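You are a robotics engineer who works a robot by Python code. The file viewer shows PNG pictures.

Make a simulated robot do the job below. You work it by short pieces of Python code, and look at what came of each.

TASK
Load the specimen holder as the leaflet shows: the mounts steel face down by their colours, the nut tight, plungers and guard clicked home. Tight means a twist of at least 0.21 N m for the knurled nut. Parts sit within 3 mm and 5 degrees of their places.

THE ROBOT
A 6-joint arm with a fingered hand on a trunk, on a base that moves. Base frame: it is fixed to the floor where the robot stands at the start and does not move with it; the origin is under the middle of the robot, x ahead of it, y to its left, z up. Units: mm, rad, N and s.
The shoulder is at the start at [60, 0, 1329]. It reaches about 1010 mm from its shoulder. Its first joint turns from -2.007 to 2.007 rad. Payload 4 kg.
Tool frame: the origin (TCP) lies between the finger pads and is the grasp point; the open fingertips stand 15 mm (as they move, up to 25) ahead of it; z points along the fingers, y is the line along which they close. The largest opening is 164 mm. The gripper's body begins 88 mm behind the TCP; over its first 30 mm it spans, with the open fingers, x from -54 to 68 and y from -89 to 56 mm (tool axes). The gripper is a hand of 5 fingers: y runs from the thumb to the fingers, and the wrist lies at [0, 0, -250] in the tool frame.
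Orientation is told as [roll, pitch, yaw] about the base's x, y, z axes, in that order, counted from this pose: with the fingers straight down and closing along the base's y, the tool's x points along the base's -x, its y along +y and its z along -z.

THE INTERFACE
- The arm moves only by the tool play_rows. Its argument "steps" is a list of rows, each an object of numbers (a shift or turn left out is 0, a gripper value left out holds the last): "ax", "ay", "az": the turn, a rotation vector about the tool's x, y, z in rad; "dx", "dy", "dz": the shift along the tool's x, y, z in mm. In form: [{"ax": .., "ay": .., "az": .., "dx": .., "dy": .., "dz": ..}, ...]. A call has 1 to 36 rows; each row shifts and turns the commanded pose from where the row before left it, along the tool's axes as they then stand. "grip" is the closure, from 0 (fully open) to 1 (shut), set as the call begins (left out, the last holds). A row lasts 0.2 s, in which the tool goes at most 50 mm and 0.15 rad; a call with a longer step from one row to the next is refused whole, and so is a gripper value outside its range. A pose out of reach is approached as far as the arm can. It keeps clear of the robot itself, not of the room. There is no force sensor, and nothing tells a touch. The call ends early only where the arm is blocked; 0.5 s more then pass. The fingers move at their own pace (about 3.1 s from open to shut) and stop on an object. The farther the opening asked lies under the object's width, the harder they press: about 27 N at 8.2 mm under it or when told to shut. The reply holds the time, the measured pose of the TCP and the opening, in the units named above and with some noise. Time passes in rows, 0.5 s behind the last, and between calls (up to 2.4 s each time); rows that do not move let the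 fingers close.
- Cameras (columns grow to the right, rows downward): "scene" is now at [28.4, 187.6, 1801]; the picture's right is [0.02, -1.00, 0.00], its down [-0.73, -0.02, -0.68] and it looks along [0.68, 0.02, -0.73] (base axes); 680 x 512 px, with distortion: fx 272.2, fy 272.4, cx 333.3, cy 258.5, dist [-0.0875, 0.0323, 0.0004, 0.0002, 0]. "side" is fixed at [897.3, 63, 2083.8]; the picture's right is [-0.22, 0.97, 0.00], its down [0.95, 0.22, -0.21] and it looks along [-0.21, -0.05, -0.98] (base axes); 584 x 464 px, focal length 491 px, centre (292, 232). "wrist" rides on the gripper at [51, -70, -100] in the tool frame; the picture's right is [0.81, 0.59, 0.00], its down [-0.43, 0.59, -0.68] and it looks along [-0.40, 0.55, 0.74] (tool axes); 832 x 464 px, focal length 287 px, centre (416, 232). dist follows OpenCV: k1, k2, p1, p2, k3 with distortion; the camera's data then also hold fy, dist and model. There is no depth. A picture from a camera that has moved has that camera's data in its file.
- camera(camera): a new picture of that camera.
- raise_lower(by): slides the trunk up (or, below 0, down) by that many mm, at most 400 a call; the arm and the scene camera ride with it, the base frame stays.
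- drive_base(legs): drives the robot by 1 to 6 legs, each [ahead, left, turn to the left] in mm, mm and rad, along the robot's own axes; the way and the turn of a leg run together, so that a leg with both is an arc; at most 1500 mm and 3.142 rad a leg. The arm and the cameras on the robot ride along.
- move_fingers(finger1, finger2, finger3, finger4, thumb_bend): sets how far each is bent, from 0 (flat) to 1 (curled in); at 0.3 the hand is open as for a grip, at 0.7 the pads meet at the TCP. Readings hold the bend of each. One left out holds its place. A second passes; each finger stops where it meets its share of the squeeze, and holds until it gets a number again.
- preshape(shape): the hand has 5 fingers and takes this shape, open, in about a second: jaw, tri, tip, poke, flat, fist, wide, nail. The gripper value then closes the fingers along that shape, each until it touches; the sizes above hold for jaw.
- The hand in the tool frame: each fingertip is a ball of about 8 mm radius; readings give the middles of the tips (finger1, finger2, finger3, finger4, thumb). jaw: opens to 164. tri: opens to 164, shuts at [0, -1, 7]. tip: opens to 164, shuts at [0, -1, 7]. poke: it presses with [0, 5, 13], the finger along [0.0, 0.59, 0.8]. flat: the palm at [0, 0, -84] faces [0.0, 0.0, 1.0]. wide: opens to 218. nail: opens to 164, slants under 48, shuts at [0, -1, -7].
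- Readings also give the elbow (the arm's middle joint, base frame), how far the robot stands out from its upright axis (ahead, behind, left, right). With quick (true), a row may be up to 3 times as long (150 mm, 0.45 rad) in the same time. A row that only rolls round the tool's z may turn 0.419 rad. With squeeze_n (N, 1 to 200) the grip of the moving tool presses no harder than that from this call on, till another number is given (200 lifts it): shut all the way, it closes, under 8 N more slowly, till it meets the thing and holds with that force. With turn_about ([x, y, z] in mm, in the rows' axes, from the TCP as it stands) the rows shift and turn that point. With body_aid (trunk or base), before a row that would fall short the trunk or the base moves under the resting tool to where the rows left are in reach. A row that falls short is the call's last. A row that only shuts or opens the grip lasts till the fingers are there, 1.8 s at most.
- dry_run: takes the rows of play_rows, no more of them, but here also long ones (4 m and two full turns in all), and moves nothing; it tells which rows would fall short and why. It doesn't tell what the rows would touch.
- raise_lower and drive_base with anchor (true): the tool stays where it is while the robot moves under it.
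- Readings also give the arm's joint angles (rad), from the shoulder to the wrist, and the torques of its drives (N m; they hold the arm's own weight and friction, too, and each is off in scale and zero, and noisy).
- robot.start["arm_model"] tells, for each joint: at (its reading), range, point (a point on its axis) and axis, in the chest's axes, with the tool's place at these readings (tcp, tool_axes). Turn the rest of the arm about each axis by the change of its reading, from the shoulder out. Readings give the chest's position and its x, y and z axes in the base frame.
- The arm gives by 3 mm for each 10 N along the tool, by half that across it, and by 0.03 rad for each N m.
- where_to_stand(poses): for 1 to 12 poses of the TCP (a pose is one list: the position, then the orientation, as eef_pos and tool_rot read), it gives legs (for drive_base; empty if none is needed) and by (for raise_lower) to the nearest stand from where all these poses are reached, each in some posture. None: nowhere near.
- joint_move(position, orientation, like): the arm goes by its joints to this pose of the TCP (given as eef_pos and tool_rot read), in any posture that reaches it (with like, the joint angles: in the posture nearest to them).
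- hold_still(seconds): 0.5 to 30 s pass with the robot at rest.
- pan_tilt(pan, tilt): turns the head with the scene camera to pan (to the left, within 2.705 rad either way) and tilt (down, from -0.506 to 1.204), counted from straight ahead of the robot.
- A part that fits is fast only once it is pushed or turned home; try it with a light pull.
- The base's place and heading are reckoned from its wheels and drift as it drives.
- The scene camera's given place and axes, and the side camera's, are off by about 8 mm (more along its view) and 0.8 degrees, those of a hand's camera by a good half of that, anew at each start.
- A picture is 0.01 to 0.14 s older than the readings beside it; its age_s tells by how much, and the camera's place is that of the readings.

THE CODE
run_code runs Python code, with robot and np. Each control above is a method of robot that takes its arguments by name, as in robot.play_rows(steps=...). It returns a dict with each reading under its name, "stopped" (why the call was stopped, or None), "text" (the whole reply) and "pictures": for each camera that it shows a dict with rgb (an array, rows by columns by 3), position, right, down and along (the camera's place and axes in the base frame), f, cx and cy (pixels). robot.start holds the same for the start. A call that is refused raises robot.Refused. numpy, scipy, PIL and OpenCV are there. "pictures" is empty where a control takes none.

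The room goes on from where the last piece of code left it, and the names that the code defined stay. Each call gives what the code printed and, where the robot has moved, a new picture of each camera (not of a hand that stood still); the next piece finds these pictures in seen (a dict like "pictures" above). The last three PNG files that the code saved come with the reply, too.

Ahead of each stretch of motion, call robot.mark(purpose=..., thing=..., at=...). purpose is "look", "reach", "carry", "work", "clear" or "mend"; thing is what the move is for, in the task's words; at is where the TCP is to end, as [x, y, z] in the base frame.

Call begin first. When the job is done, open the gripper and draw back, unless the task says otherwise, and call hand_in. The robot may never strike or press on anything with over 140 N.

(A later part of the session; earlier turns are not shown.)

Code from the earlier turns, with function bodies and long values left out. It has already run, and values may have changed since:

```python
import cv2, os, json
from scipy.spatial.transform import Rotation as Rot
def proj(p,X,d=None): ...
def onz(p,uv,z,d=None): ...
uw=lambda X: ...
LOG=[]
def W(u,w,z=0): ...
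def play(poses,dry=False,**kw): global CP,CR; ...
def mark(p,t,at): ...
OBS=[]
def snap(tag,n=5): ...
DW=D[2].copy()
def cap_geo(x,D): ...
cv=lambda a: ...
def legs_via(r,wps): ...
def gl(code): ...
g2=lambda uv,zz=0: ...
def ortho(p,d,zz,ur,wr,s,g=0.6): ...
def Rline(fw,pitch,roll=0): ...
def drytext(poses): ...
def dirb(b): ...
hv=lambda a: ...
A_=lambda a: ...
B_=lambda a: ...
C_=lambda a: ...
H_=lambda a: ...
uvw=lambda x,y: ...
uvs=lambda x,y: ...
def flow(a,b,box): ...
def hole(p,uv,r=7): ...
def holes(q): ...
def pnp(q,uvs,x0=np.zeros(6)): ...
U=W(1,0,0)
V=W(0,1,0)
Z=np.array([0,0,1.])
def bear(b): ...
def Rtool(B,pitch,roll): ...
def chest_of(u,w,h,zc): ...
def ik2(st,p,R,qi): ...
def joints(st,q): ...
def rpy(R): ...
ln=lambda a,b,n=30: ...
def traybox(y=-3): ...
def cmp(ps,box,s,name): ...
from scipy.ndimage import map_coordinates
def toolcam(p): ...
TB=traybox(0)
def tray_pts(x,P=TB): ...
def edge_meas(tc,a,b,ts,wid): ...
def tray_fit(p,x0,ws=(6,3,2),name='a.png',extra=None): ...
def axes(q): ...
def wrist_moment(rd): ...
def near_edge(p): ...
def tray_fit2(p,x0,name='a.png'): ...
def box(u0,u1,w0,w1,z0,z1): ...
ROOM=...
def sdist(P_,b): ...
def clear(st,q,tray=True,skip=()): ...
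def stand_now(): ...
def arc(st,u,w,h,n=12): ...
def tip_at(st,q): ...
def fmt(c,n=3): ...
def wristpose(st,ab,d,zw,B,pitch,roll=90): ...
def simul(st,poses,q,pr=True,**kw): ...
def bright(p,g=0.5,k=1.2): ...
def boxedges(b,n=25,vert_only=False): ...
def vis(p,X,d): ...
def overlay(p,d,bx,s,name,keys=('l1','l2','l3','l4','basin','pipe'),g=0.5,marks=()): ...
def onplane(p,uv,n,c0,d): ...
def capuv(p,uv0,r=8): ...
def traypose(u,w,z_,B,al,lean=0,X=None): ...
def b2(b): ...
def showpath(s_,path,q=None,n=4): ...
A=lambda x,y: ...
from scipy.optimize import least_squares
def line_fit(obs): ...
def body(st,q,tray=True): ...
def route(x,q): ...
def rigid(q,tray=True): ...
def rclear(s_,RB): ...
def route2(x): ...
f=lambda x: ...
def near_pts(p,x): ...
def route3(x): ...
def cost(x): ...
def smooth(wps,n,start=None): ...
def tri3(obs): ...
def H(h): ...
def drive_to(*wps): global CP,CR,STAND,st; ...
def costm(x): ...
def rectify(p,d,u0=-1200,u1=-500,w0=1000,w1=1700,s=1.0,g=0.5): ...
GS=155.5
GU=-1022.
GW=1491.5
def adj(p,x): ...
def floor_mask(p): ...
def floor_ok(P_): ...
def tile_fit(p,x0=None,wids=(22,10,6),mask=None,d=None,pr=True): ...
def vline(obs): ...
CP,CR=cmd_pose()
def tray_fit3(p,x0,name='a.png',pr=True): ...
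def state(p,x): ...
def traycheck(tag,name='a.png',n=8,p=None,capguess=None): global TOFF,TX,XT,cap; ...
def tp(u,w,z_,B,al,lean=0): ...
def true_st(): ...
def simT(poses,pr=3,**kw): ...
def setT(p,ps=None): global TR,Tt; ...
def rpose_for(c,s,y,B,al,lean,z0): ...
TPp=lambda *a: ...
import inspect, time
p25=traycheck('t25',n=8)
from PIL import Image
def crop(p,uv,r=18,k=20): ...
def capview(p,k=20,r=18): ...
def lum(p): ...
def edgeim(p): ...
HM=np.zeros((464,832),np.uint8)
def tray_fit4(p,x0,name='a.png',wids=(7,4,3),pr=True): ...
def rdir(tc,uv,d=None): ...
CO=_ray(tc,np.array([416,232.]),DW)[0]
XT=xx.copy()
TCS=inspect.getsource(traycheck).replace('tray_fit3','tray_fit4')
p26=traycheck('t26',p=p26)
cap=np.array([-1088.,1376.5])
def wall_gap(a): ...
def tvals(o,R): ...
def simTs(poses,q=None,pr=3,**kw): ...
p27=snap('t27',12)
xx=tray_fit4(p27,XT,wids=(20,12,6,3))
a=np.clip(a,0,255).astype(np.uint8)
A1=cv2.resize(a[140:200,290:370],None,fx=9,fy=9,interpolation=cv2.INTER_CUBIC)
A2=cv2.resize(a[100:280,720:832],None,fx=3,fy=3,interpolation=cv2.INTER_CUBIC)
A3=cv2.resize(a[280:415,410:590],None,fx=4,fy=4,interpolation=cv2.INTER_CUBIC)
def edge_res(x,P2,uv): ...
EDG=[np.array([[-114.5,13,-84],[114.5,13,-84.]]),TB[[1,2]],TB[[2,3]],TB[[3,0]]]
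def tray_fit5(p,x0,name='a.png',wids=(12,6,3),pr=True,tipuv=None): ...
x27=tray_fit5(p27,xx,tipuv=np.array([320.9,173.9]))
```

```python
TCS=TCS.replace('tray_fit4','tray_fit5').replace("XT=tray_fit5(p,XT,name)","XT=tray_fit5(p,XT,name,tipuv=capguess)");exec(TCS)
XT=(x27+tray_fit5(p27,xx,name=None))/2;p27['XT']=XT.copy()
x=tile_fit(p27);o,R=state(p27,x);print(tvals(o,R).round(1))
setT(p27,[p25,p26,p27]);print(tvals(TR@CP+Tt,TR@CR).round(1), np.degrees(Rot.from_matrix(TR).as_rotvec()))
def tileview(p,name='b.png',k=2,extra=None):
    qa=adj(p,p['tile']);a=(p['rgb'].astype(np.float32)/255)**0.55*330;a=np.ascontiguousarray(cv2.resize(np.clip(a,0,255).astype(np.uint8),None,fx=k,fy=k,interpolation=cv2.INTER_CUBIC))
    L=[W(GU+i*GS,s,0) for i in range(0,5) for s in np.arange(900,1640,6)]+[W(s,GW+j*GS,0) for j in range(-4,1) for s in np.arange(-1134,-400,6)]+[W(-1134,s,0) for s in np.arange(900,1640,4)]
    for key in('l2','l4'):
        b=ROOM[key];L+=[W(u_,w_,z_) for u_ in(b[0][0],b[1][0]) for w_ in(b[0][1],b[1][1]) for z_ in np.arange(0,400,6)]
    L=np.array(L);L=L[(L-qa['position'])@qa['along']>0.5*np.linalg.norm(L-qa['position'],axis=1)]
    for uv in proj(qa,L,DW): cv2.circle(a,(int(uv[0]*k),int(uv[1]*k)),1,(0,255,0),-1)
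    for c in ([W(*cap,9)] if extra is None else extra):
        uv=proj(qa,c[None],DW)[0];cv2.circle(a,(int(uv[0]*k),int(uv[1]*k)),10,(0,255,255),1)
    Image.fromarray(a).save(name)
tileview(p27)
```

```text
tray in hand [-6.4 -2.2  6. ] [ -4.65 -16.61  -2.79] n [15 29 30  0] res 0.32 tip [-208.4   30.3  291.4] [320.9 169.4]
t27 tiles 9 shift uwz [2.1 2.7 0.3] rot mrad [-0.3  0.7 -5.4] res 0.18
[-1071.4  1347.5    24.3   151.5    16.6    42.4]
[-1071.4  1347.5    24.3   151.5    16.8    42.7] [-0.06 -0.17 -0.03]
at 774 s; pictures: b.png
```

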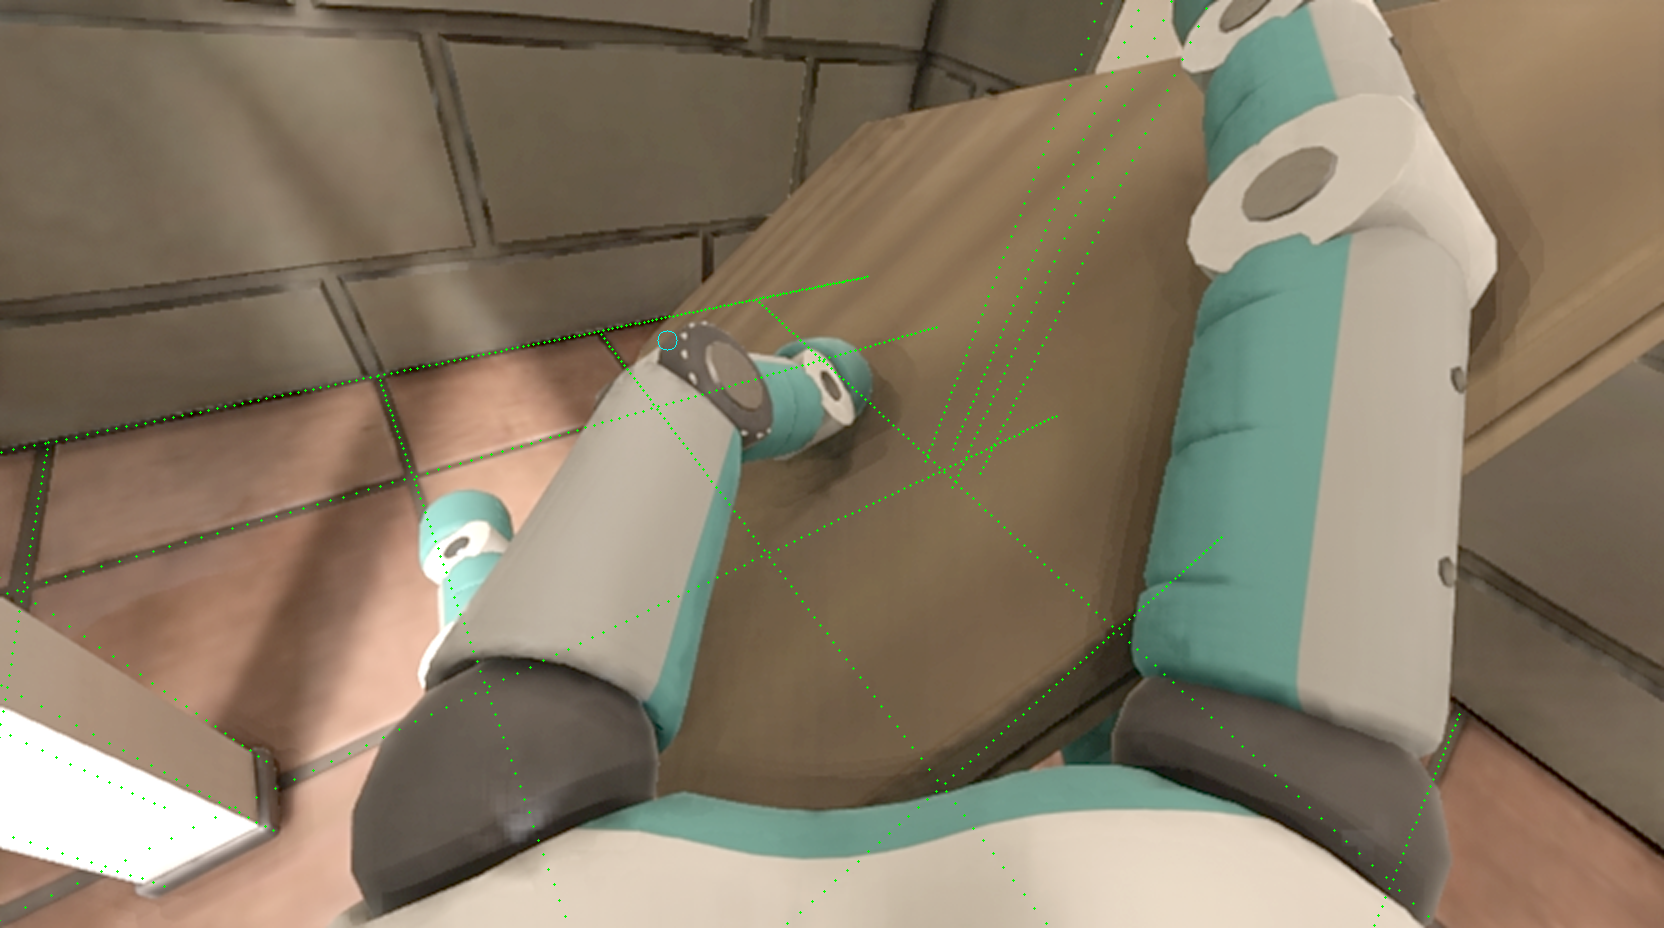

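```python
a0,l=rpose_for(cap,22,30,153,16,44,4.5);print(np.round(a0,1),l,wall_gap(a0))
mid=(a0[0]+18,a0[1]-7,a0[2]+6,152.5,16.3,43.5)
m2=smooth([tp(*mid),tp(*a0)],8);q=simTs(m2)
def capgap(pose,c=None):
    c=cap if c is None else c
    o,R=TR@pose[0]+Tt,TR@pose[1];Rr=R@Rot.from_rotvec(XT[3:]).as_matrix();t=o+R@tray_pts(XT)[3];d=Rr.T@(W(*c,9)-t);return np.array([d[0],d[1],-d[2]])
print([capgap(a).round(0) for a in m2])
mark('mend','guard cap',m2[-1][0])
play(m2)
p28=snap('t28',12);x28=tray_fit5(p28,XT,wids=(8,5,3));p28['XT']=x28;x=tile_fit(p28)
XTp=XT;XT=x28;print(tvals(*state(p28,x)).round(1));XT=XTp;print(tvals(*state(p28,x)).round(1), wrist_moment(p28['read'])[1],wrist_moment(p27['read'])[1])
tileview(p28)
```

```text
[-1124.1  1357.4    11.2   153.     16.     44. ] 17.051908400020046 (np.float64(9.9), np.float64(4.5))
0 [-1074.  1347.    24.] [ 19.  77.  66. -17. -53. 145.]  tray-l4 49 fore0-basin 51 tray-wallu 55
3 [-1100.  1349.    19.] [ 18.  82.  58. -17. -50. 146.]  tray-wallu 29 fore0-rear 51 fore-rear 55
6 [-1122.  1357.    12.] [ 17.  87.  48. -18. -46. 149.]  tray-wallu 6 fore0-rear 47 fore-rear 51
7 [-1124.  1357.    11.] [ 17.  88.  47. -18. -45. 149.]  tray-wallu 4 fore0-rear 47 fore-rear 51
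worst (4.861826617924635, 'tray', 'wallu')
[array([  8.,  18., -30.]), array([ 10.,  21., -24.]), array([ 12.,  25., -15.]), array([14., 28., -5.]), array([16., 30.,  5.]), array([17., 30., 14.]), array([17., 30., 20.]), array([17., 30., 22.])]
t 775.9 cmd [-1313.74   782.56   183.17] err [1.74 2.14 1.03] rot err mrad [5.12 4.48 3.79] w 5.9
t28 259 cam in cmd [  52.26  -70.53 -103.41] rot [ 5.22 -1.78 -2.32]
tray in hand [-5.  -1.4  7.4] [ -4.61 -17.96  -3.26] n [16 30 27  0] res 0.45 tip [-213.4   32.2  288. ] [319.1 173.1]
t28 tiles 6 shift uwz [ 0.5  6.2 -0. ] rot mrad [ 0.2 -0.1 -1.7] res 0.07
[-1124.2  1356.4    10.5   154.     16.5    44. ]
[-1124.7  1359.1    13.1   153.2    15.7    43.8] 3.17 3.99
at 776 s; pictures: scene, wrist, side, a.png, b.png
```

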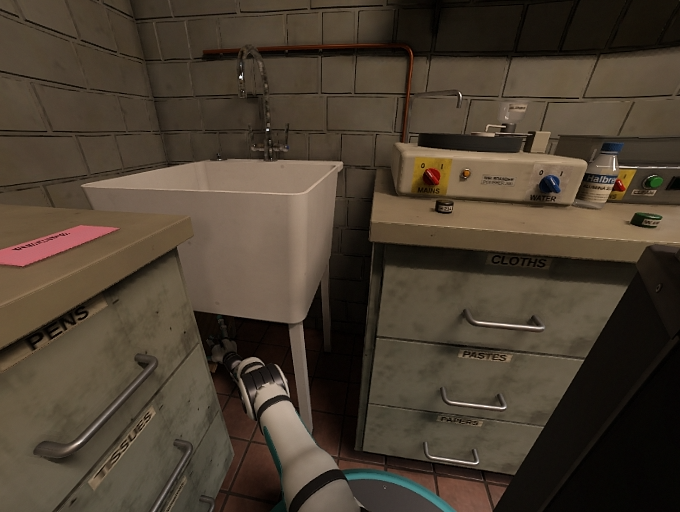

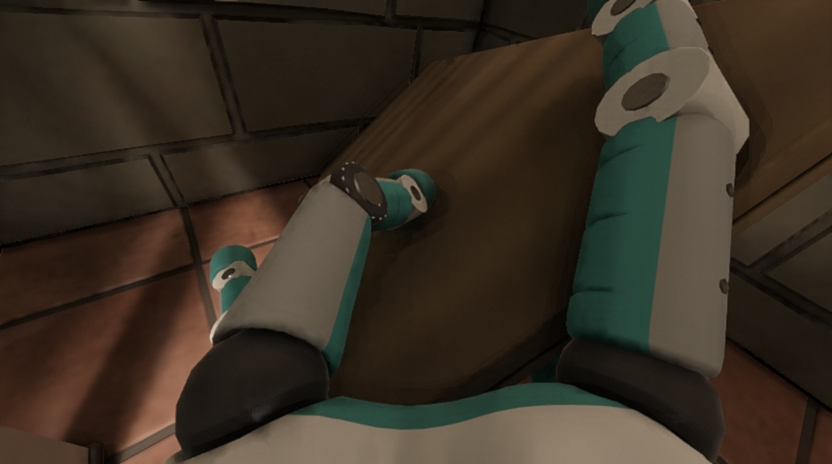

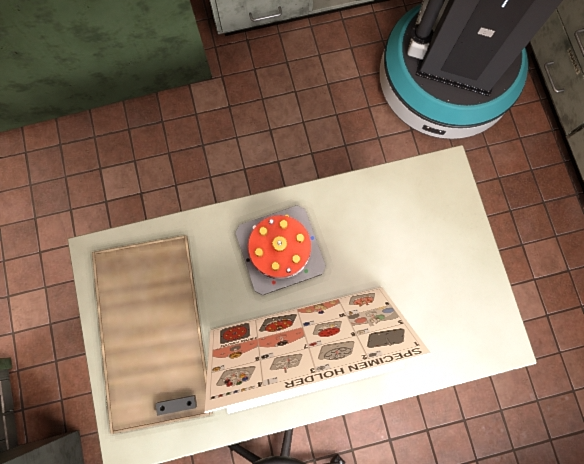

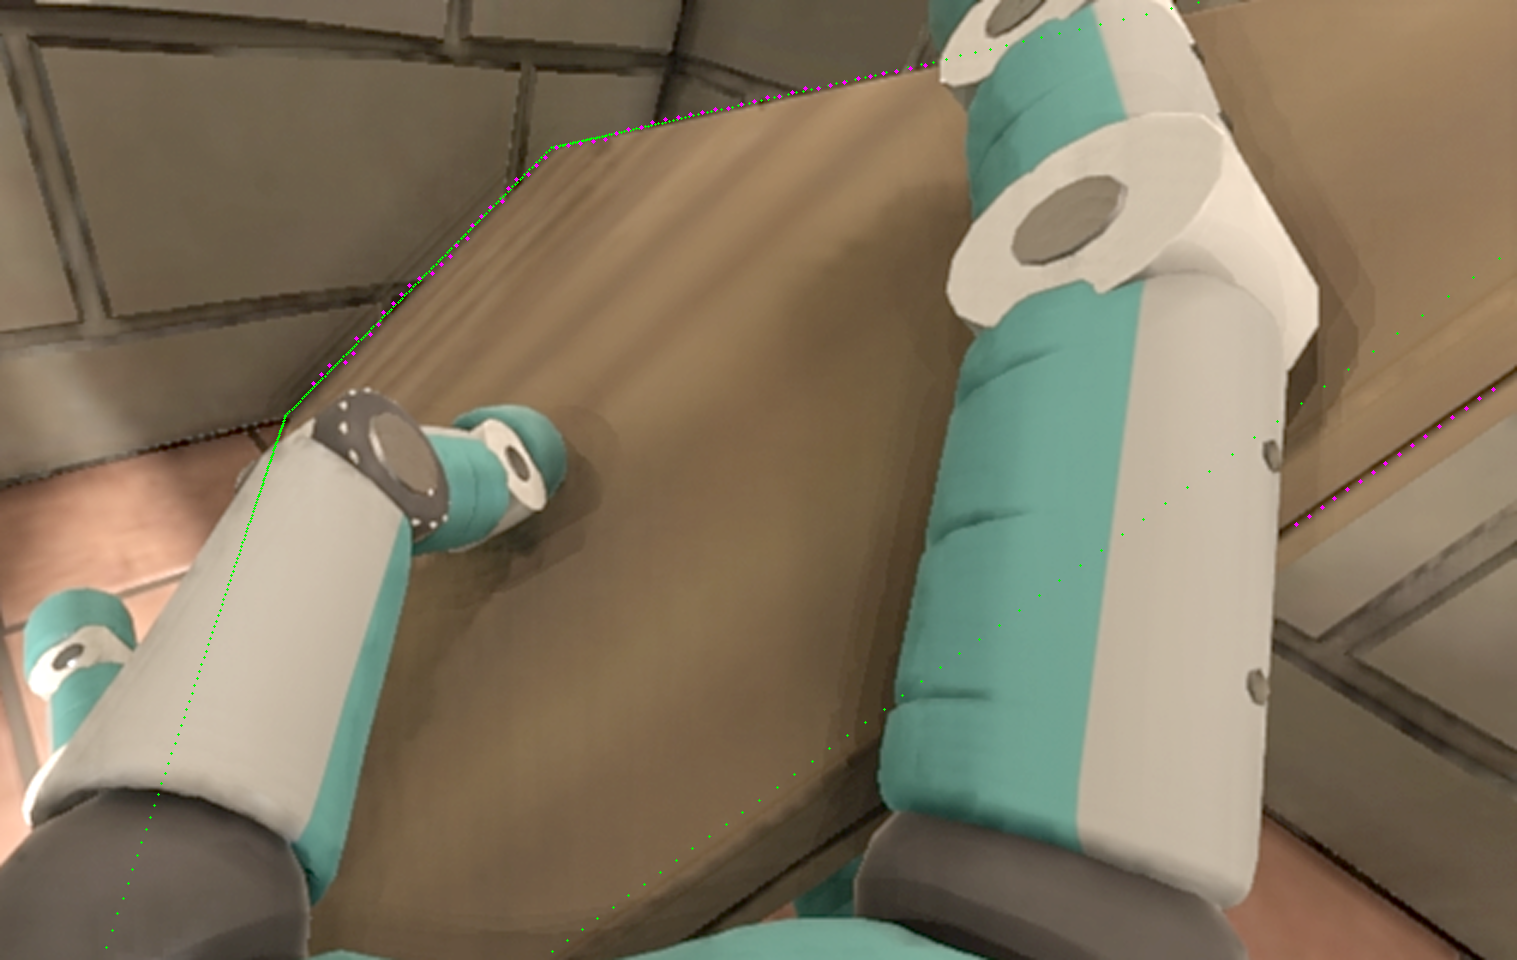

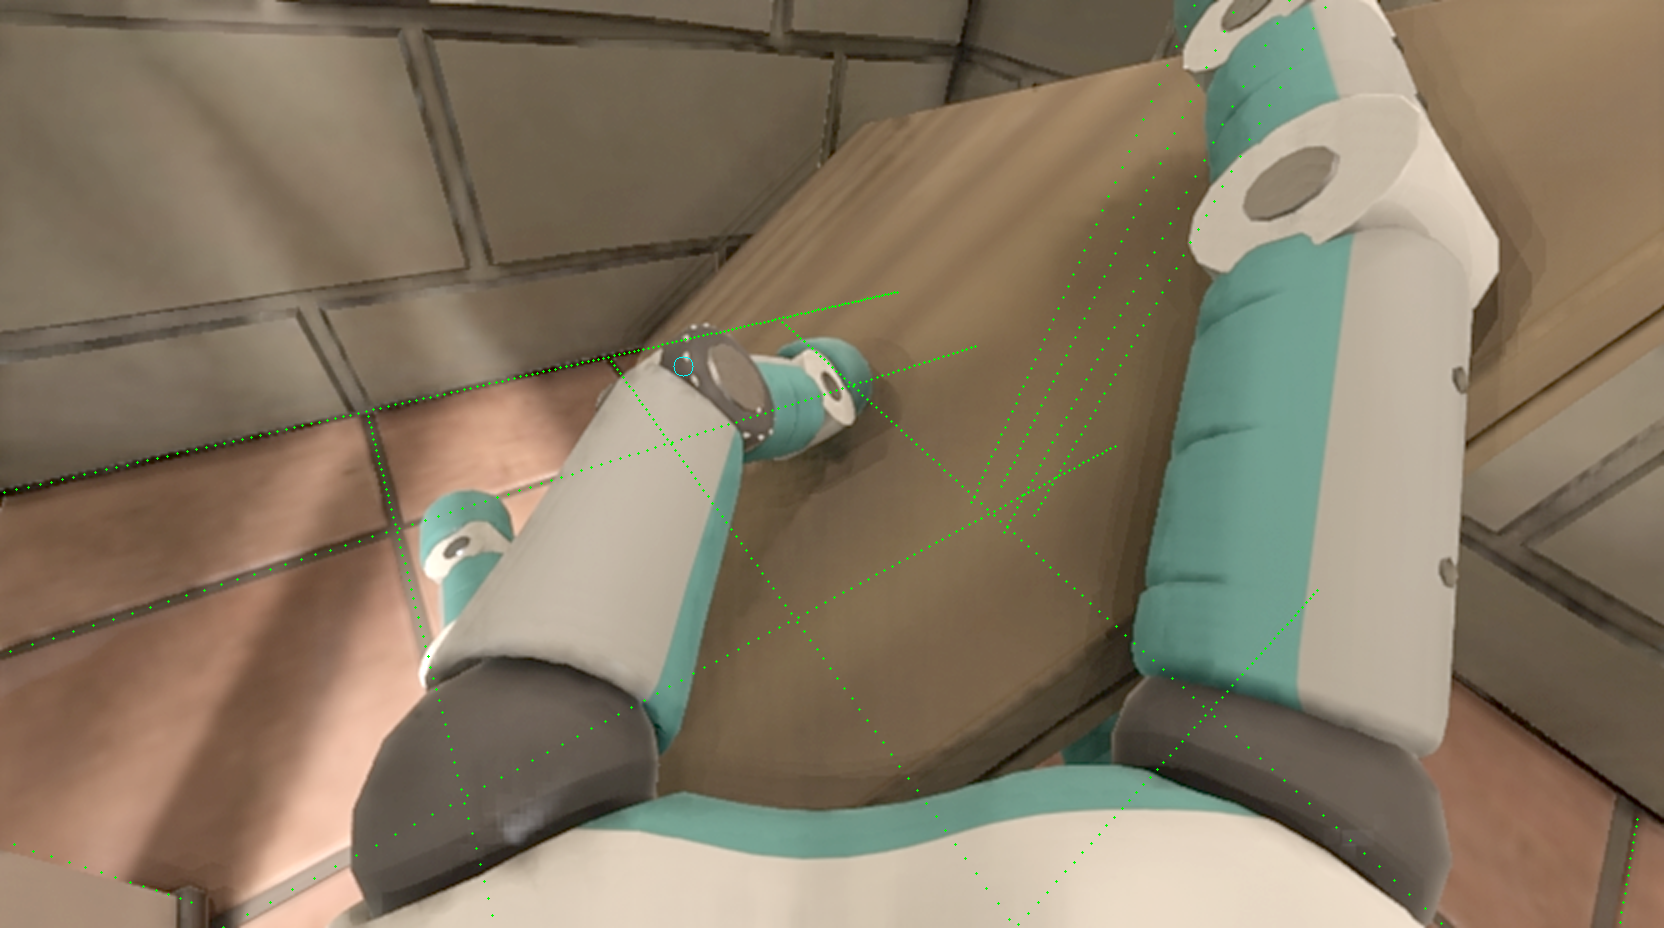

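```python
dl,d_,lean,B=10,105,37,151
c1=cap+d_*np.array([np.cos(np.radians(dl)),np.sin(np.radians(dl))])
a1,_=rpose_for(cap,20,18,153,16,44,2.5);a2,_=rpose_for(c1,16,18,B,15,lean,2.5);print(c1,np.round(a1,1),np.round(a2,1))
m3=smooth([tp(*a1),tp(*a2)],18);q=simTs(m3,pr=6)
mark('mend','guard cap',m3[-1][0])
play(m3)
p29=snap('t29',12);x29=tray_fit5(p29,XT,wids=(5,3));p29['XT']=XT;x=tile_fit(p29)
print(tvals(*state(p29,x)).round(1), wrist_moment(p29['read'])[1])
tileview(p29,extra=[W(*cap,9),W(*c1,9)])
```

```text
[-984.6  1394.73] [-1115.3  1368.8     9.2   153.     16.     44. ] [-1008.5  1385.3     8.3   151.     15.     37. ]
0 [-1123.  1358.    11.] [ 17.  88.  47. -18. -45. 149.]  tray-wallu 5 fore0-rear 48 fore-rear 52
6 [-1096.  1380.     9.] [ 20.  88.  47. -22. -47. 151.]  tray-l4 26 tray-wallu 32 fore0-l1 54
12 [-1036.  1389.     8.] [ 24.  82.  60. -24. -56. 146.]  tray-l4 6 fore0-l1 23 fore-l1 27
17 [-1009.  1385.     8.] [ 25.  80.  67. -24. -60. 142.]  tray-l4 4 fore0-l1 13 fore-l1 16
worst (3.137667806019188, 'tray', 'l4')
t 780.2 cmd [-1220.48   838.41   184.08] err [-0.42  0.29  0.12] rot err mrad [1.48 0.37 0.03] w 5.8
t29 260 cam in cmd [  51.88  -70.47 -101.44] rot [ 0.98 -4.59 -0.68]
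tray in hand [-7.2 -1.8  4.8] [ -3.7  -17.75  -2.93] n [16 30 28  0] res 0.38 tip [-214.8   26.1  286.5] [315.2 171.3]
t29 tiles 21 shift uwz [3.1 6.4 0.5] rot mrad [-0.7  1.8 -0.8] res 0.2
[-1007.9  1387.      8.9   151.2    14.9    37. ] 2.91
at 780 s; pictures: scene, wrist, side, a.png, b.png
```

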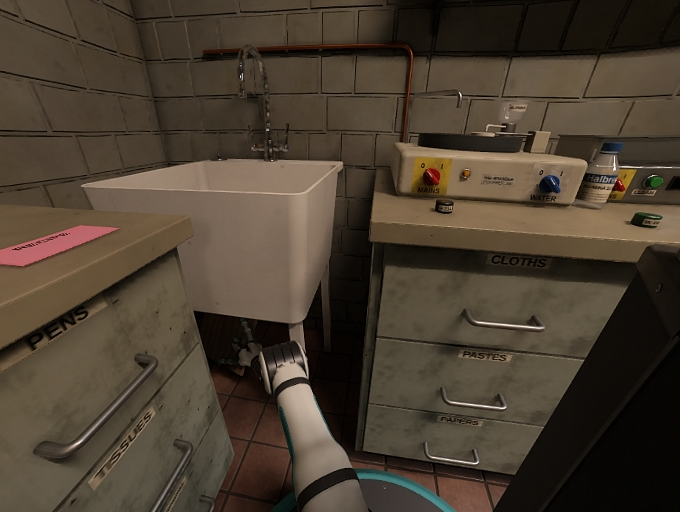

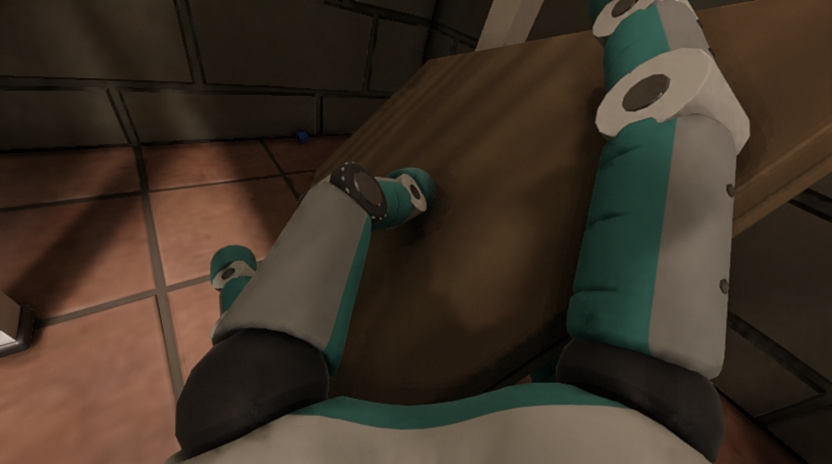

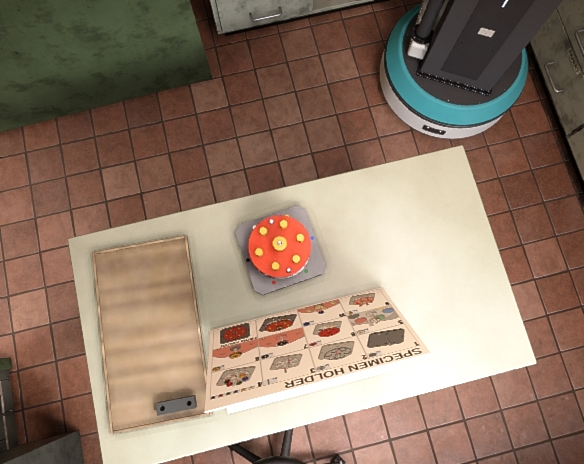

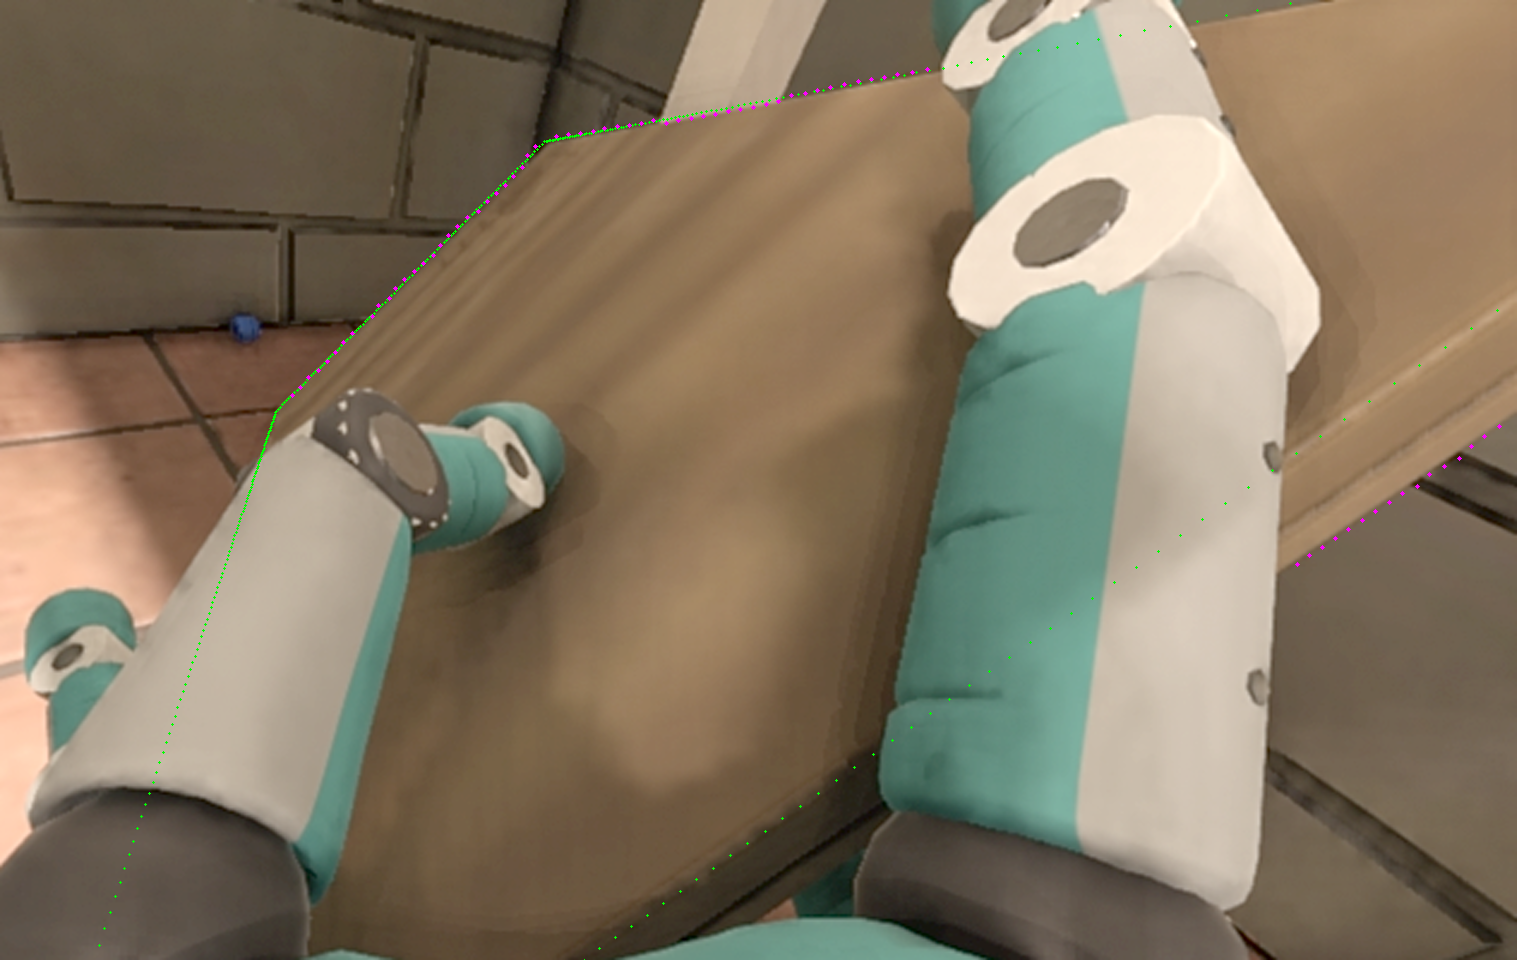

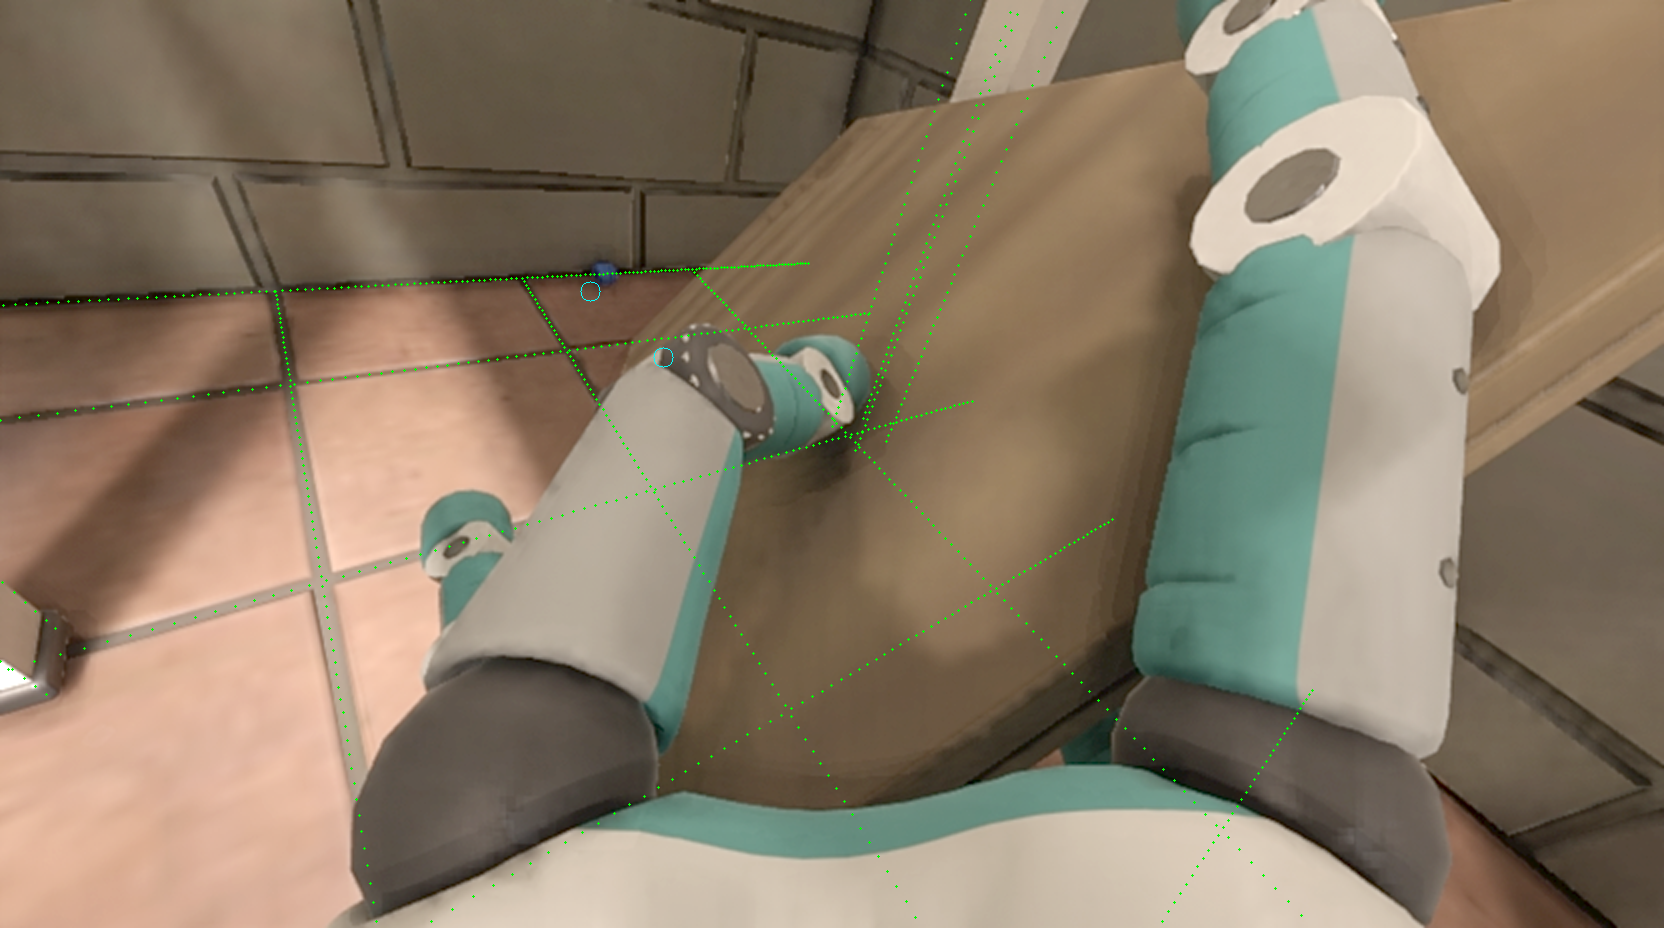

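```python
p29b=snap('t29b',30);p29b['XT']=x29;x=tile_fit(p29b);qa=adj(p29b,x)
uv,bm=capuv(p29b,(302,136),10);c=onz(qa,uv,8.5,DW);print(uw(c),uv,bm)
p29b['capuv']=uv;uvg=uv
Image.fromarray(capview(p29b,30,14)).save('a.png')
XTp=XT;XT=x29;print(tvals(*state(p29b,x)).round(1));XT=XTp
print([(r['time_s'],wrist_moment(r)[1]) for r in LOG[-12:]])
```

```text
t29b 261 cam in cmd [  51.88  -70.47 -101.44] rot [ 0.98 -4.59 -0.68]
t29b tiles 21 shift uwz [3.2 6.1 0.5] rot mrad [-0.6  1.9 -1.6] res 0.19
[-1121.84  1401.31     8.5 ] [302.57 135.85] 36.0
[-1009.2  1379.1     8.8   152.5    15.1    37.6]
[(749.0, np.float64(3.93)), (751.2, np.float64(3.99)), (754.2, np.float64(3.53)), (757.6, np.float64(4.12)), (761.1, np.float64(3.9)), (765.2, np.float64(3.92)), (768.0, np.float64(3.95)), (770.1, np.float64(4.09)), (771.4, np.float64(4.04)), (774.1, np.float64(3.99)), (775.9, np.float64(3.17)), (780.2, np.float64(2.91))]
at 780 s; pictures: a.png
```

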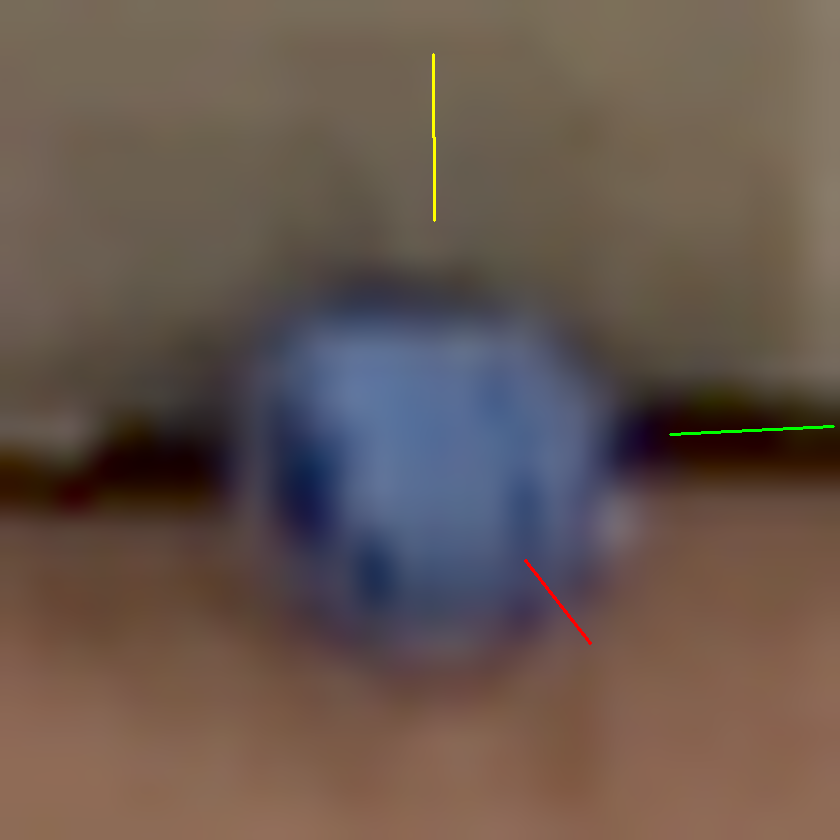

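```python
for i,p in enumerate(OBS):
    if i>225: 
        s=''
        if p.get('tile') is not None and p.get('XT') is not None:
            XTp=XT;XT=p['XT'];s=tvals(*state(p,p['tile'])).round(1);XT=XTp
        print(i,p.get('tag'),p['read']['time_s'] if 'read' in p else '', None if p.get('cap') is None else p['cap'].round(1), s)
```

```text
226 rack_grip 662.2 None 
227 rack_lift 663.1 None 
228 rack_lift2 664.6 None 
229 tray_pulled 667.8 None 
230 tray_end 683.7 None 
231 tray_end2 685.7 None 
232 tray_palm 687.0 None 
233 tray_grip 688.9 None 
234 tray_up 694.2 None 
235 tray_lift 696.0 None 
236 tray_lift2 697.5 None 
237 tray_hold 703.5 None 
238 tray_carry 706.2 None 
239 tray_turned 712.7 None 
240 tray_low 723.7 None [-356.6  934.9   60.9  137.5   14.     0.9]
241 tray_gate 727.8 None [-555.7 1061.3    5.   130.5   10.2   -1.2]
242 tray_gate2 729.9 None [-565.6 1062.8   30.6  131.3   10.7   -0.3]
243 gate3 732.0 None [-651.2 1232.2   31.3  131.6   10.9   -0. ]
244 under1 734.7 None [-922.4 1417.    28.1  138.6   11.     0.1]
245 under2 742.9 None [-1024.4  1532.2    27.1   142.1     9.7     0.3]
246 under3 749.0 None [-1227.   1786.9    28.    132.4    -1.4    -1.1]
247 under3b 749.0 [-1029.6  1562.9] [-1025.1  1565.9    26.1   140.5    10.9     0.4]
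248 beside 751.2 [-1031.   1565.5] [-1043.8  1593.1     3.4   139.      9.1    -0.2]
249 pull1 754.2 [-1032.2  1552. ] [-1011.6  1541.2     1.6   138.4     8.1    -0.6]
250 beside2 757.6 [-1034.1  1551.2] [-1052.   1587.4     3.2   140.5     8.3     0.2]
251 pull2 761.1 [-1062.6  1497.4] [-1058.2  1505.3     1.2   147.1     7.4     0.1]
252 pull3 765.2 [-1081.3  1439.2] [-1094.4  1455.4     3.1   155.9     7.      2.8]
253 pull4 768.0 [-1090.8  1378.7] [-1098.1  1389.7     4.1   162.6     6.6     2.6]
254 t24 768.0 [-1090.3  1378.5] [-1096.2  1390.1     1.8   162.5     7.3     2.2]
255 t25 770.1 [-1086.7  1374.2] [-1096.   1381.1    24.2   156.6     7.7     8.3]
256 t25b 770.1 None 
257 t26 771.4 None [-1040.5  1338.     23.7   156.6     7.3     7.7]
258 t27 774.1 None [-1071.4  1347.5    24.3   151.5    16.6    42.4]
259 t28 775.9 None [-1124.2  1356.4    10.5   154.     16.5    44. ]
260 t29 780.2 None [-1007.9  1387.      8.9   151.2    14.9    37. ]
261 t29b 780.2 None [-1009.2  1379.1     8.8   152.5    15.1    37.6]
at 780 s; pictures: none, as the robot has not moved
```

```python
print(OBS[229].keys())
Image.fromarray(np.vstack([np.hstack([OBS[226]['rgb'],OBS[229]['rgb']]),np.hstack([OBS[230]['rgb'],OBS[225]['rgb']])])).save('a.png')
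print([ (i,OBS[i].get('tag')) for i in range(205,226)])
```

```text
dict_keys(['position', 'right', 'down', 'along', 'f', 'cx', 'cy', 'age_s', 'rgb', 'tag', 'read', 'CP', 'CR', 'stand'])
[(205, 'search5'), (206, 'search6'), (207, 'search7'), (208, 'search8'), (209, 'search9'), (210, 'search10'), (211, 'search11'), (212, 'search12'), (213, 'search13'), (214, 'search14'), (215, 'search15'), (216, 'search16'), (217, 'tongs_arrive'), (218, 'tongs_way'), (219, 'tongs_above'), (220, 'tongs_arm_above'), (221, 'tongs_arm_down'), (222, 'tongs_arm_test'), (223, 'tongs_arm_lift'), (224, 'table_again'), (225, 'rack_test')]
at 780 s; pictures: a.png
```

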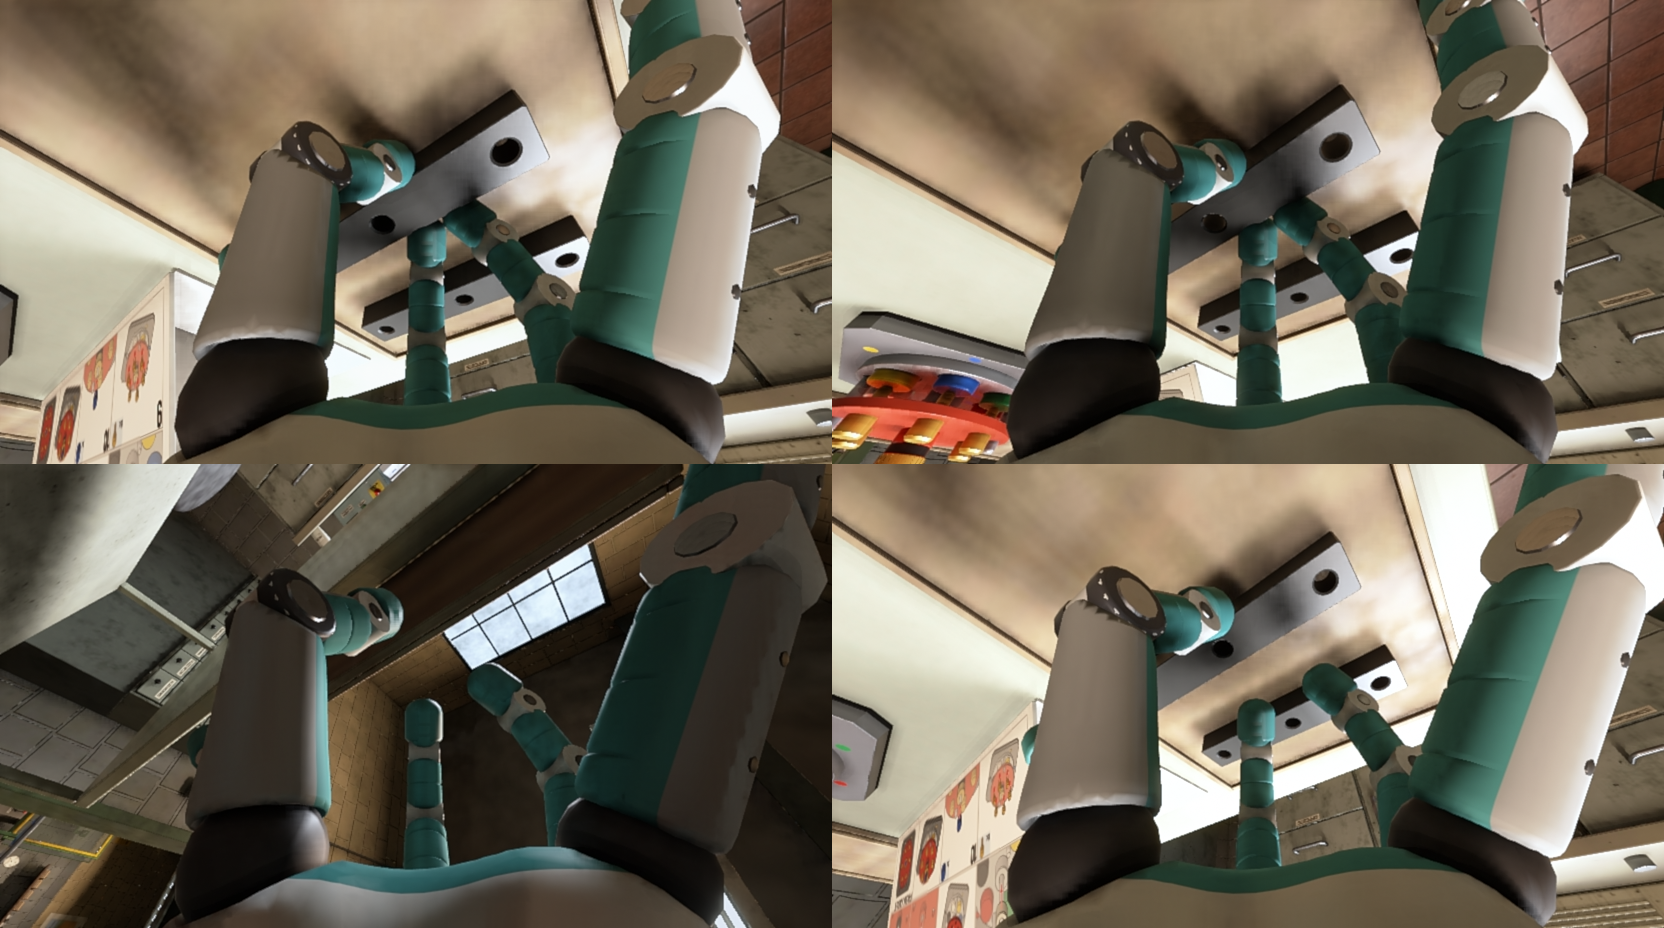

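```python
def ortho(p,u0,u1,w0,w1,z_,k=4):
    uu,ww=np.meshgrid(np.arange(u0,u1,1/k),np.arange(w1,w0,-1/k));X=uu[...,None]*U+ww[...,None]*V+z_*Z
    uv=proj(p,X.reshape(-1,3),DW).reshape(*uu.shape,2).astype(np.float32)-0.5
    a=cv2.remap(p['rgb'],uv[...,0],uv[...,1],cv2.INTER_CUBIC);a=np.ascontiguousarray(a)
    for u_ in range(int(np.ceil(u0/20)*20),u1,20):
        cv2.line(a,(int((u_-u0)*k),0),(int((u_-u0)*k),14),(255,0,0),1);cv2.putText(a,str(u_),(int((u_-u0)*k)+2,26),0,0.4,(255,0,0))
    for w_ in range(int(np.ceil(w0/20)*20),w1,20):
        cv2.line(a,(0,int((w1-w_)*k)),(14,int((w1-w_)*k)),(255,0,0),1);cv2.putText(a,str(w_),(16,int((w1-w_)*k)+4),0,0.4,(255,0,0))
    return a
p=OBS[225];print(uw(np.array(p['position'])))
Image.fromarray(np.hstack([ortho(p,780,1000,-100,180,915.7,3.5),ortho(p,780,1000,-100,180,933.7,3.5)])).save('a.png')
```

```text
[ 759.4   124.03 1069.5 ]
at 780 s; pictures: a.png
```

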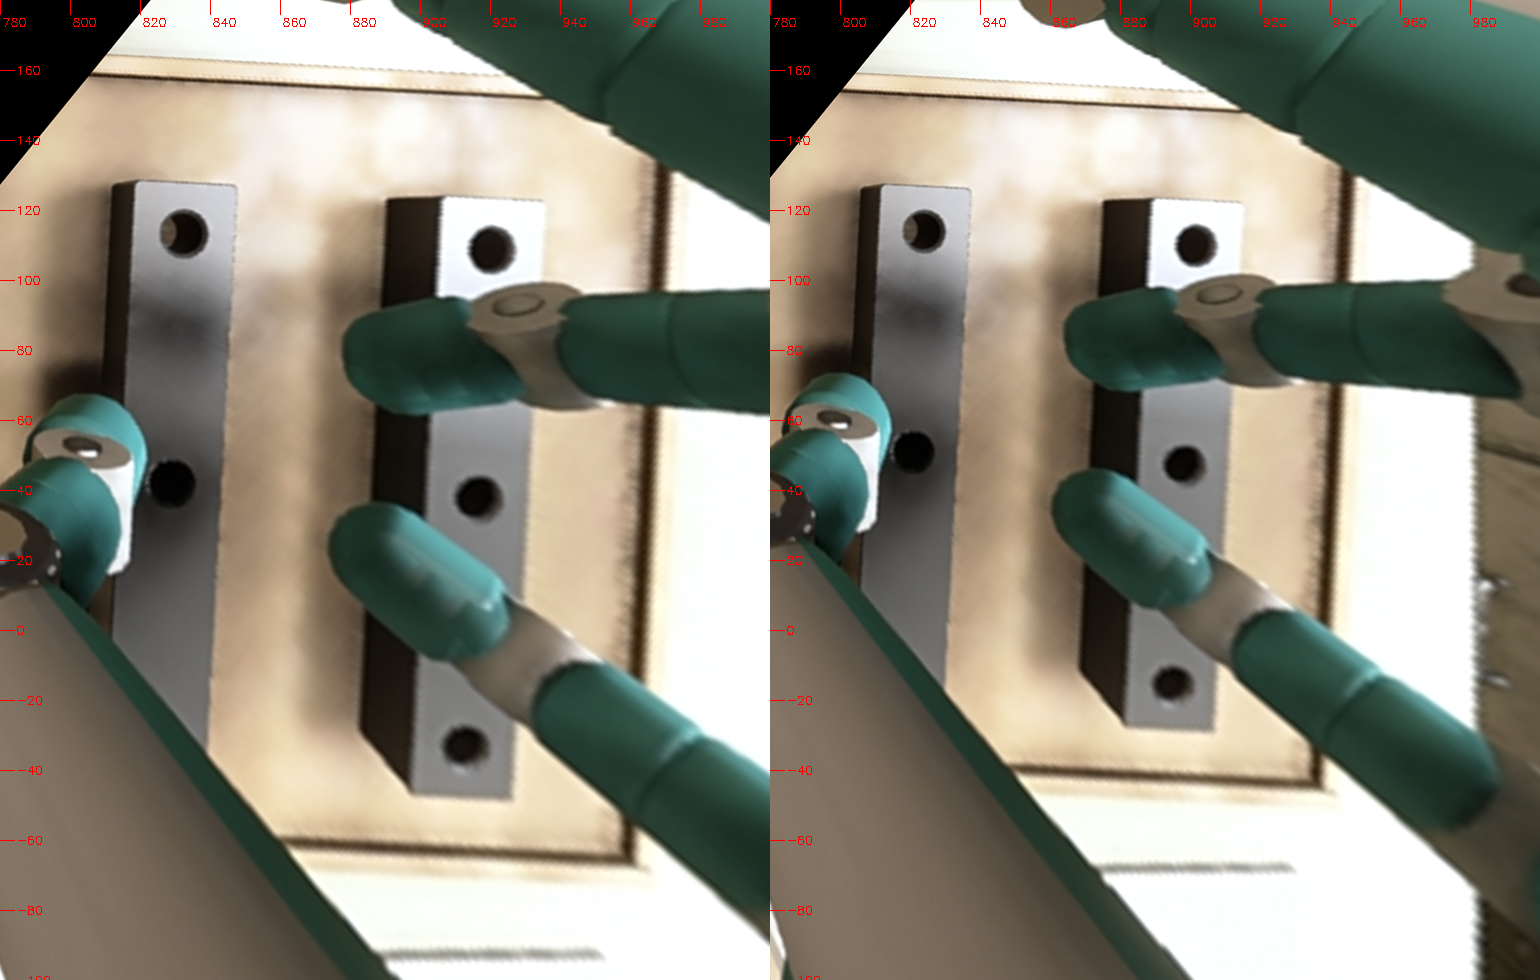

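```python
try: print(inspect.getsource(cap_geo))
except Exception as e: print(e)
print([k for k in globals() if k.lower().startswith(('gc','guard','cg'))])
import os;print(os.cpu_count())
```

```text
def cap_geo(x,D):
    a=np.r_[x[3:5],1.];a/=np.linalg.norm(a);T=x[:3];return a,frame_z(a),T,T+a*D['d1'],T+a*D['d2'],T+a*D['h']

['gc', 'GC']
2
at 780 s; pictures: none, as the robot has not moved
```

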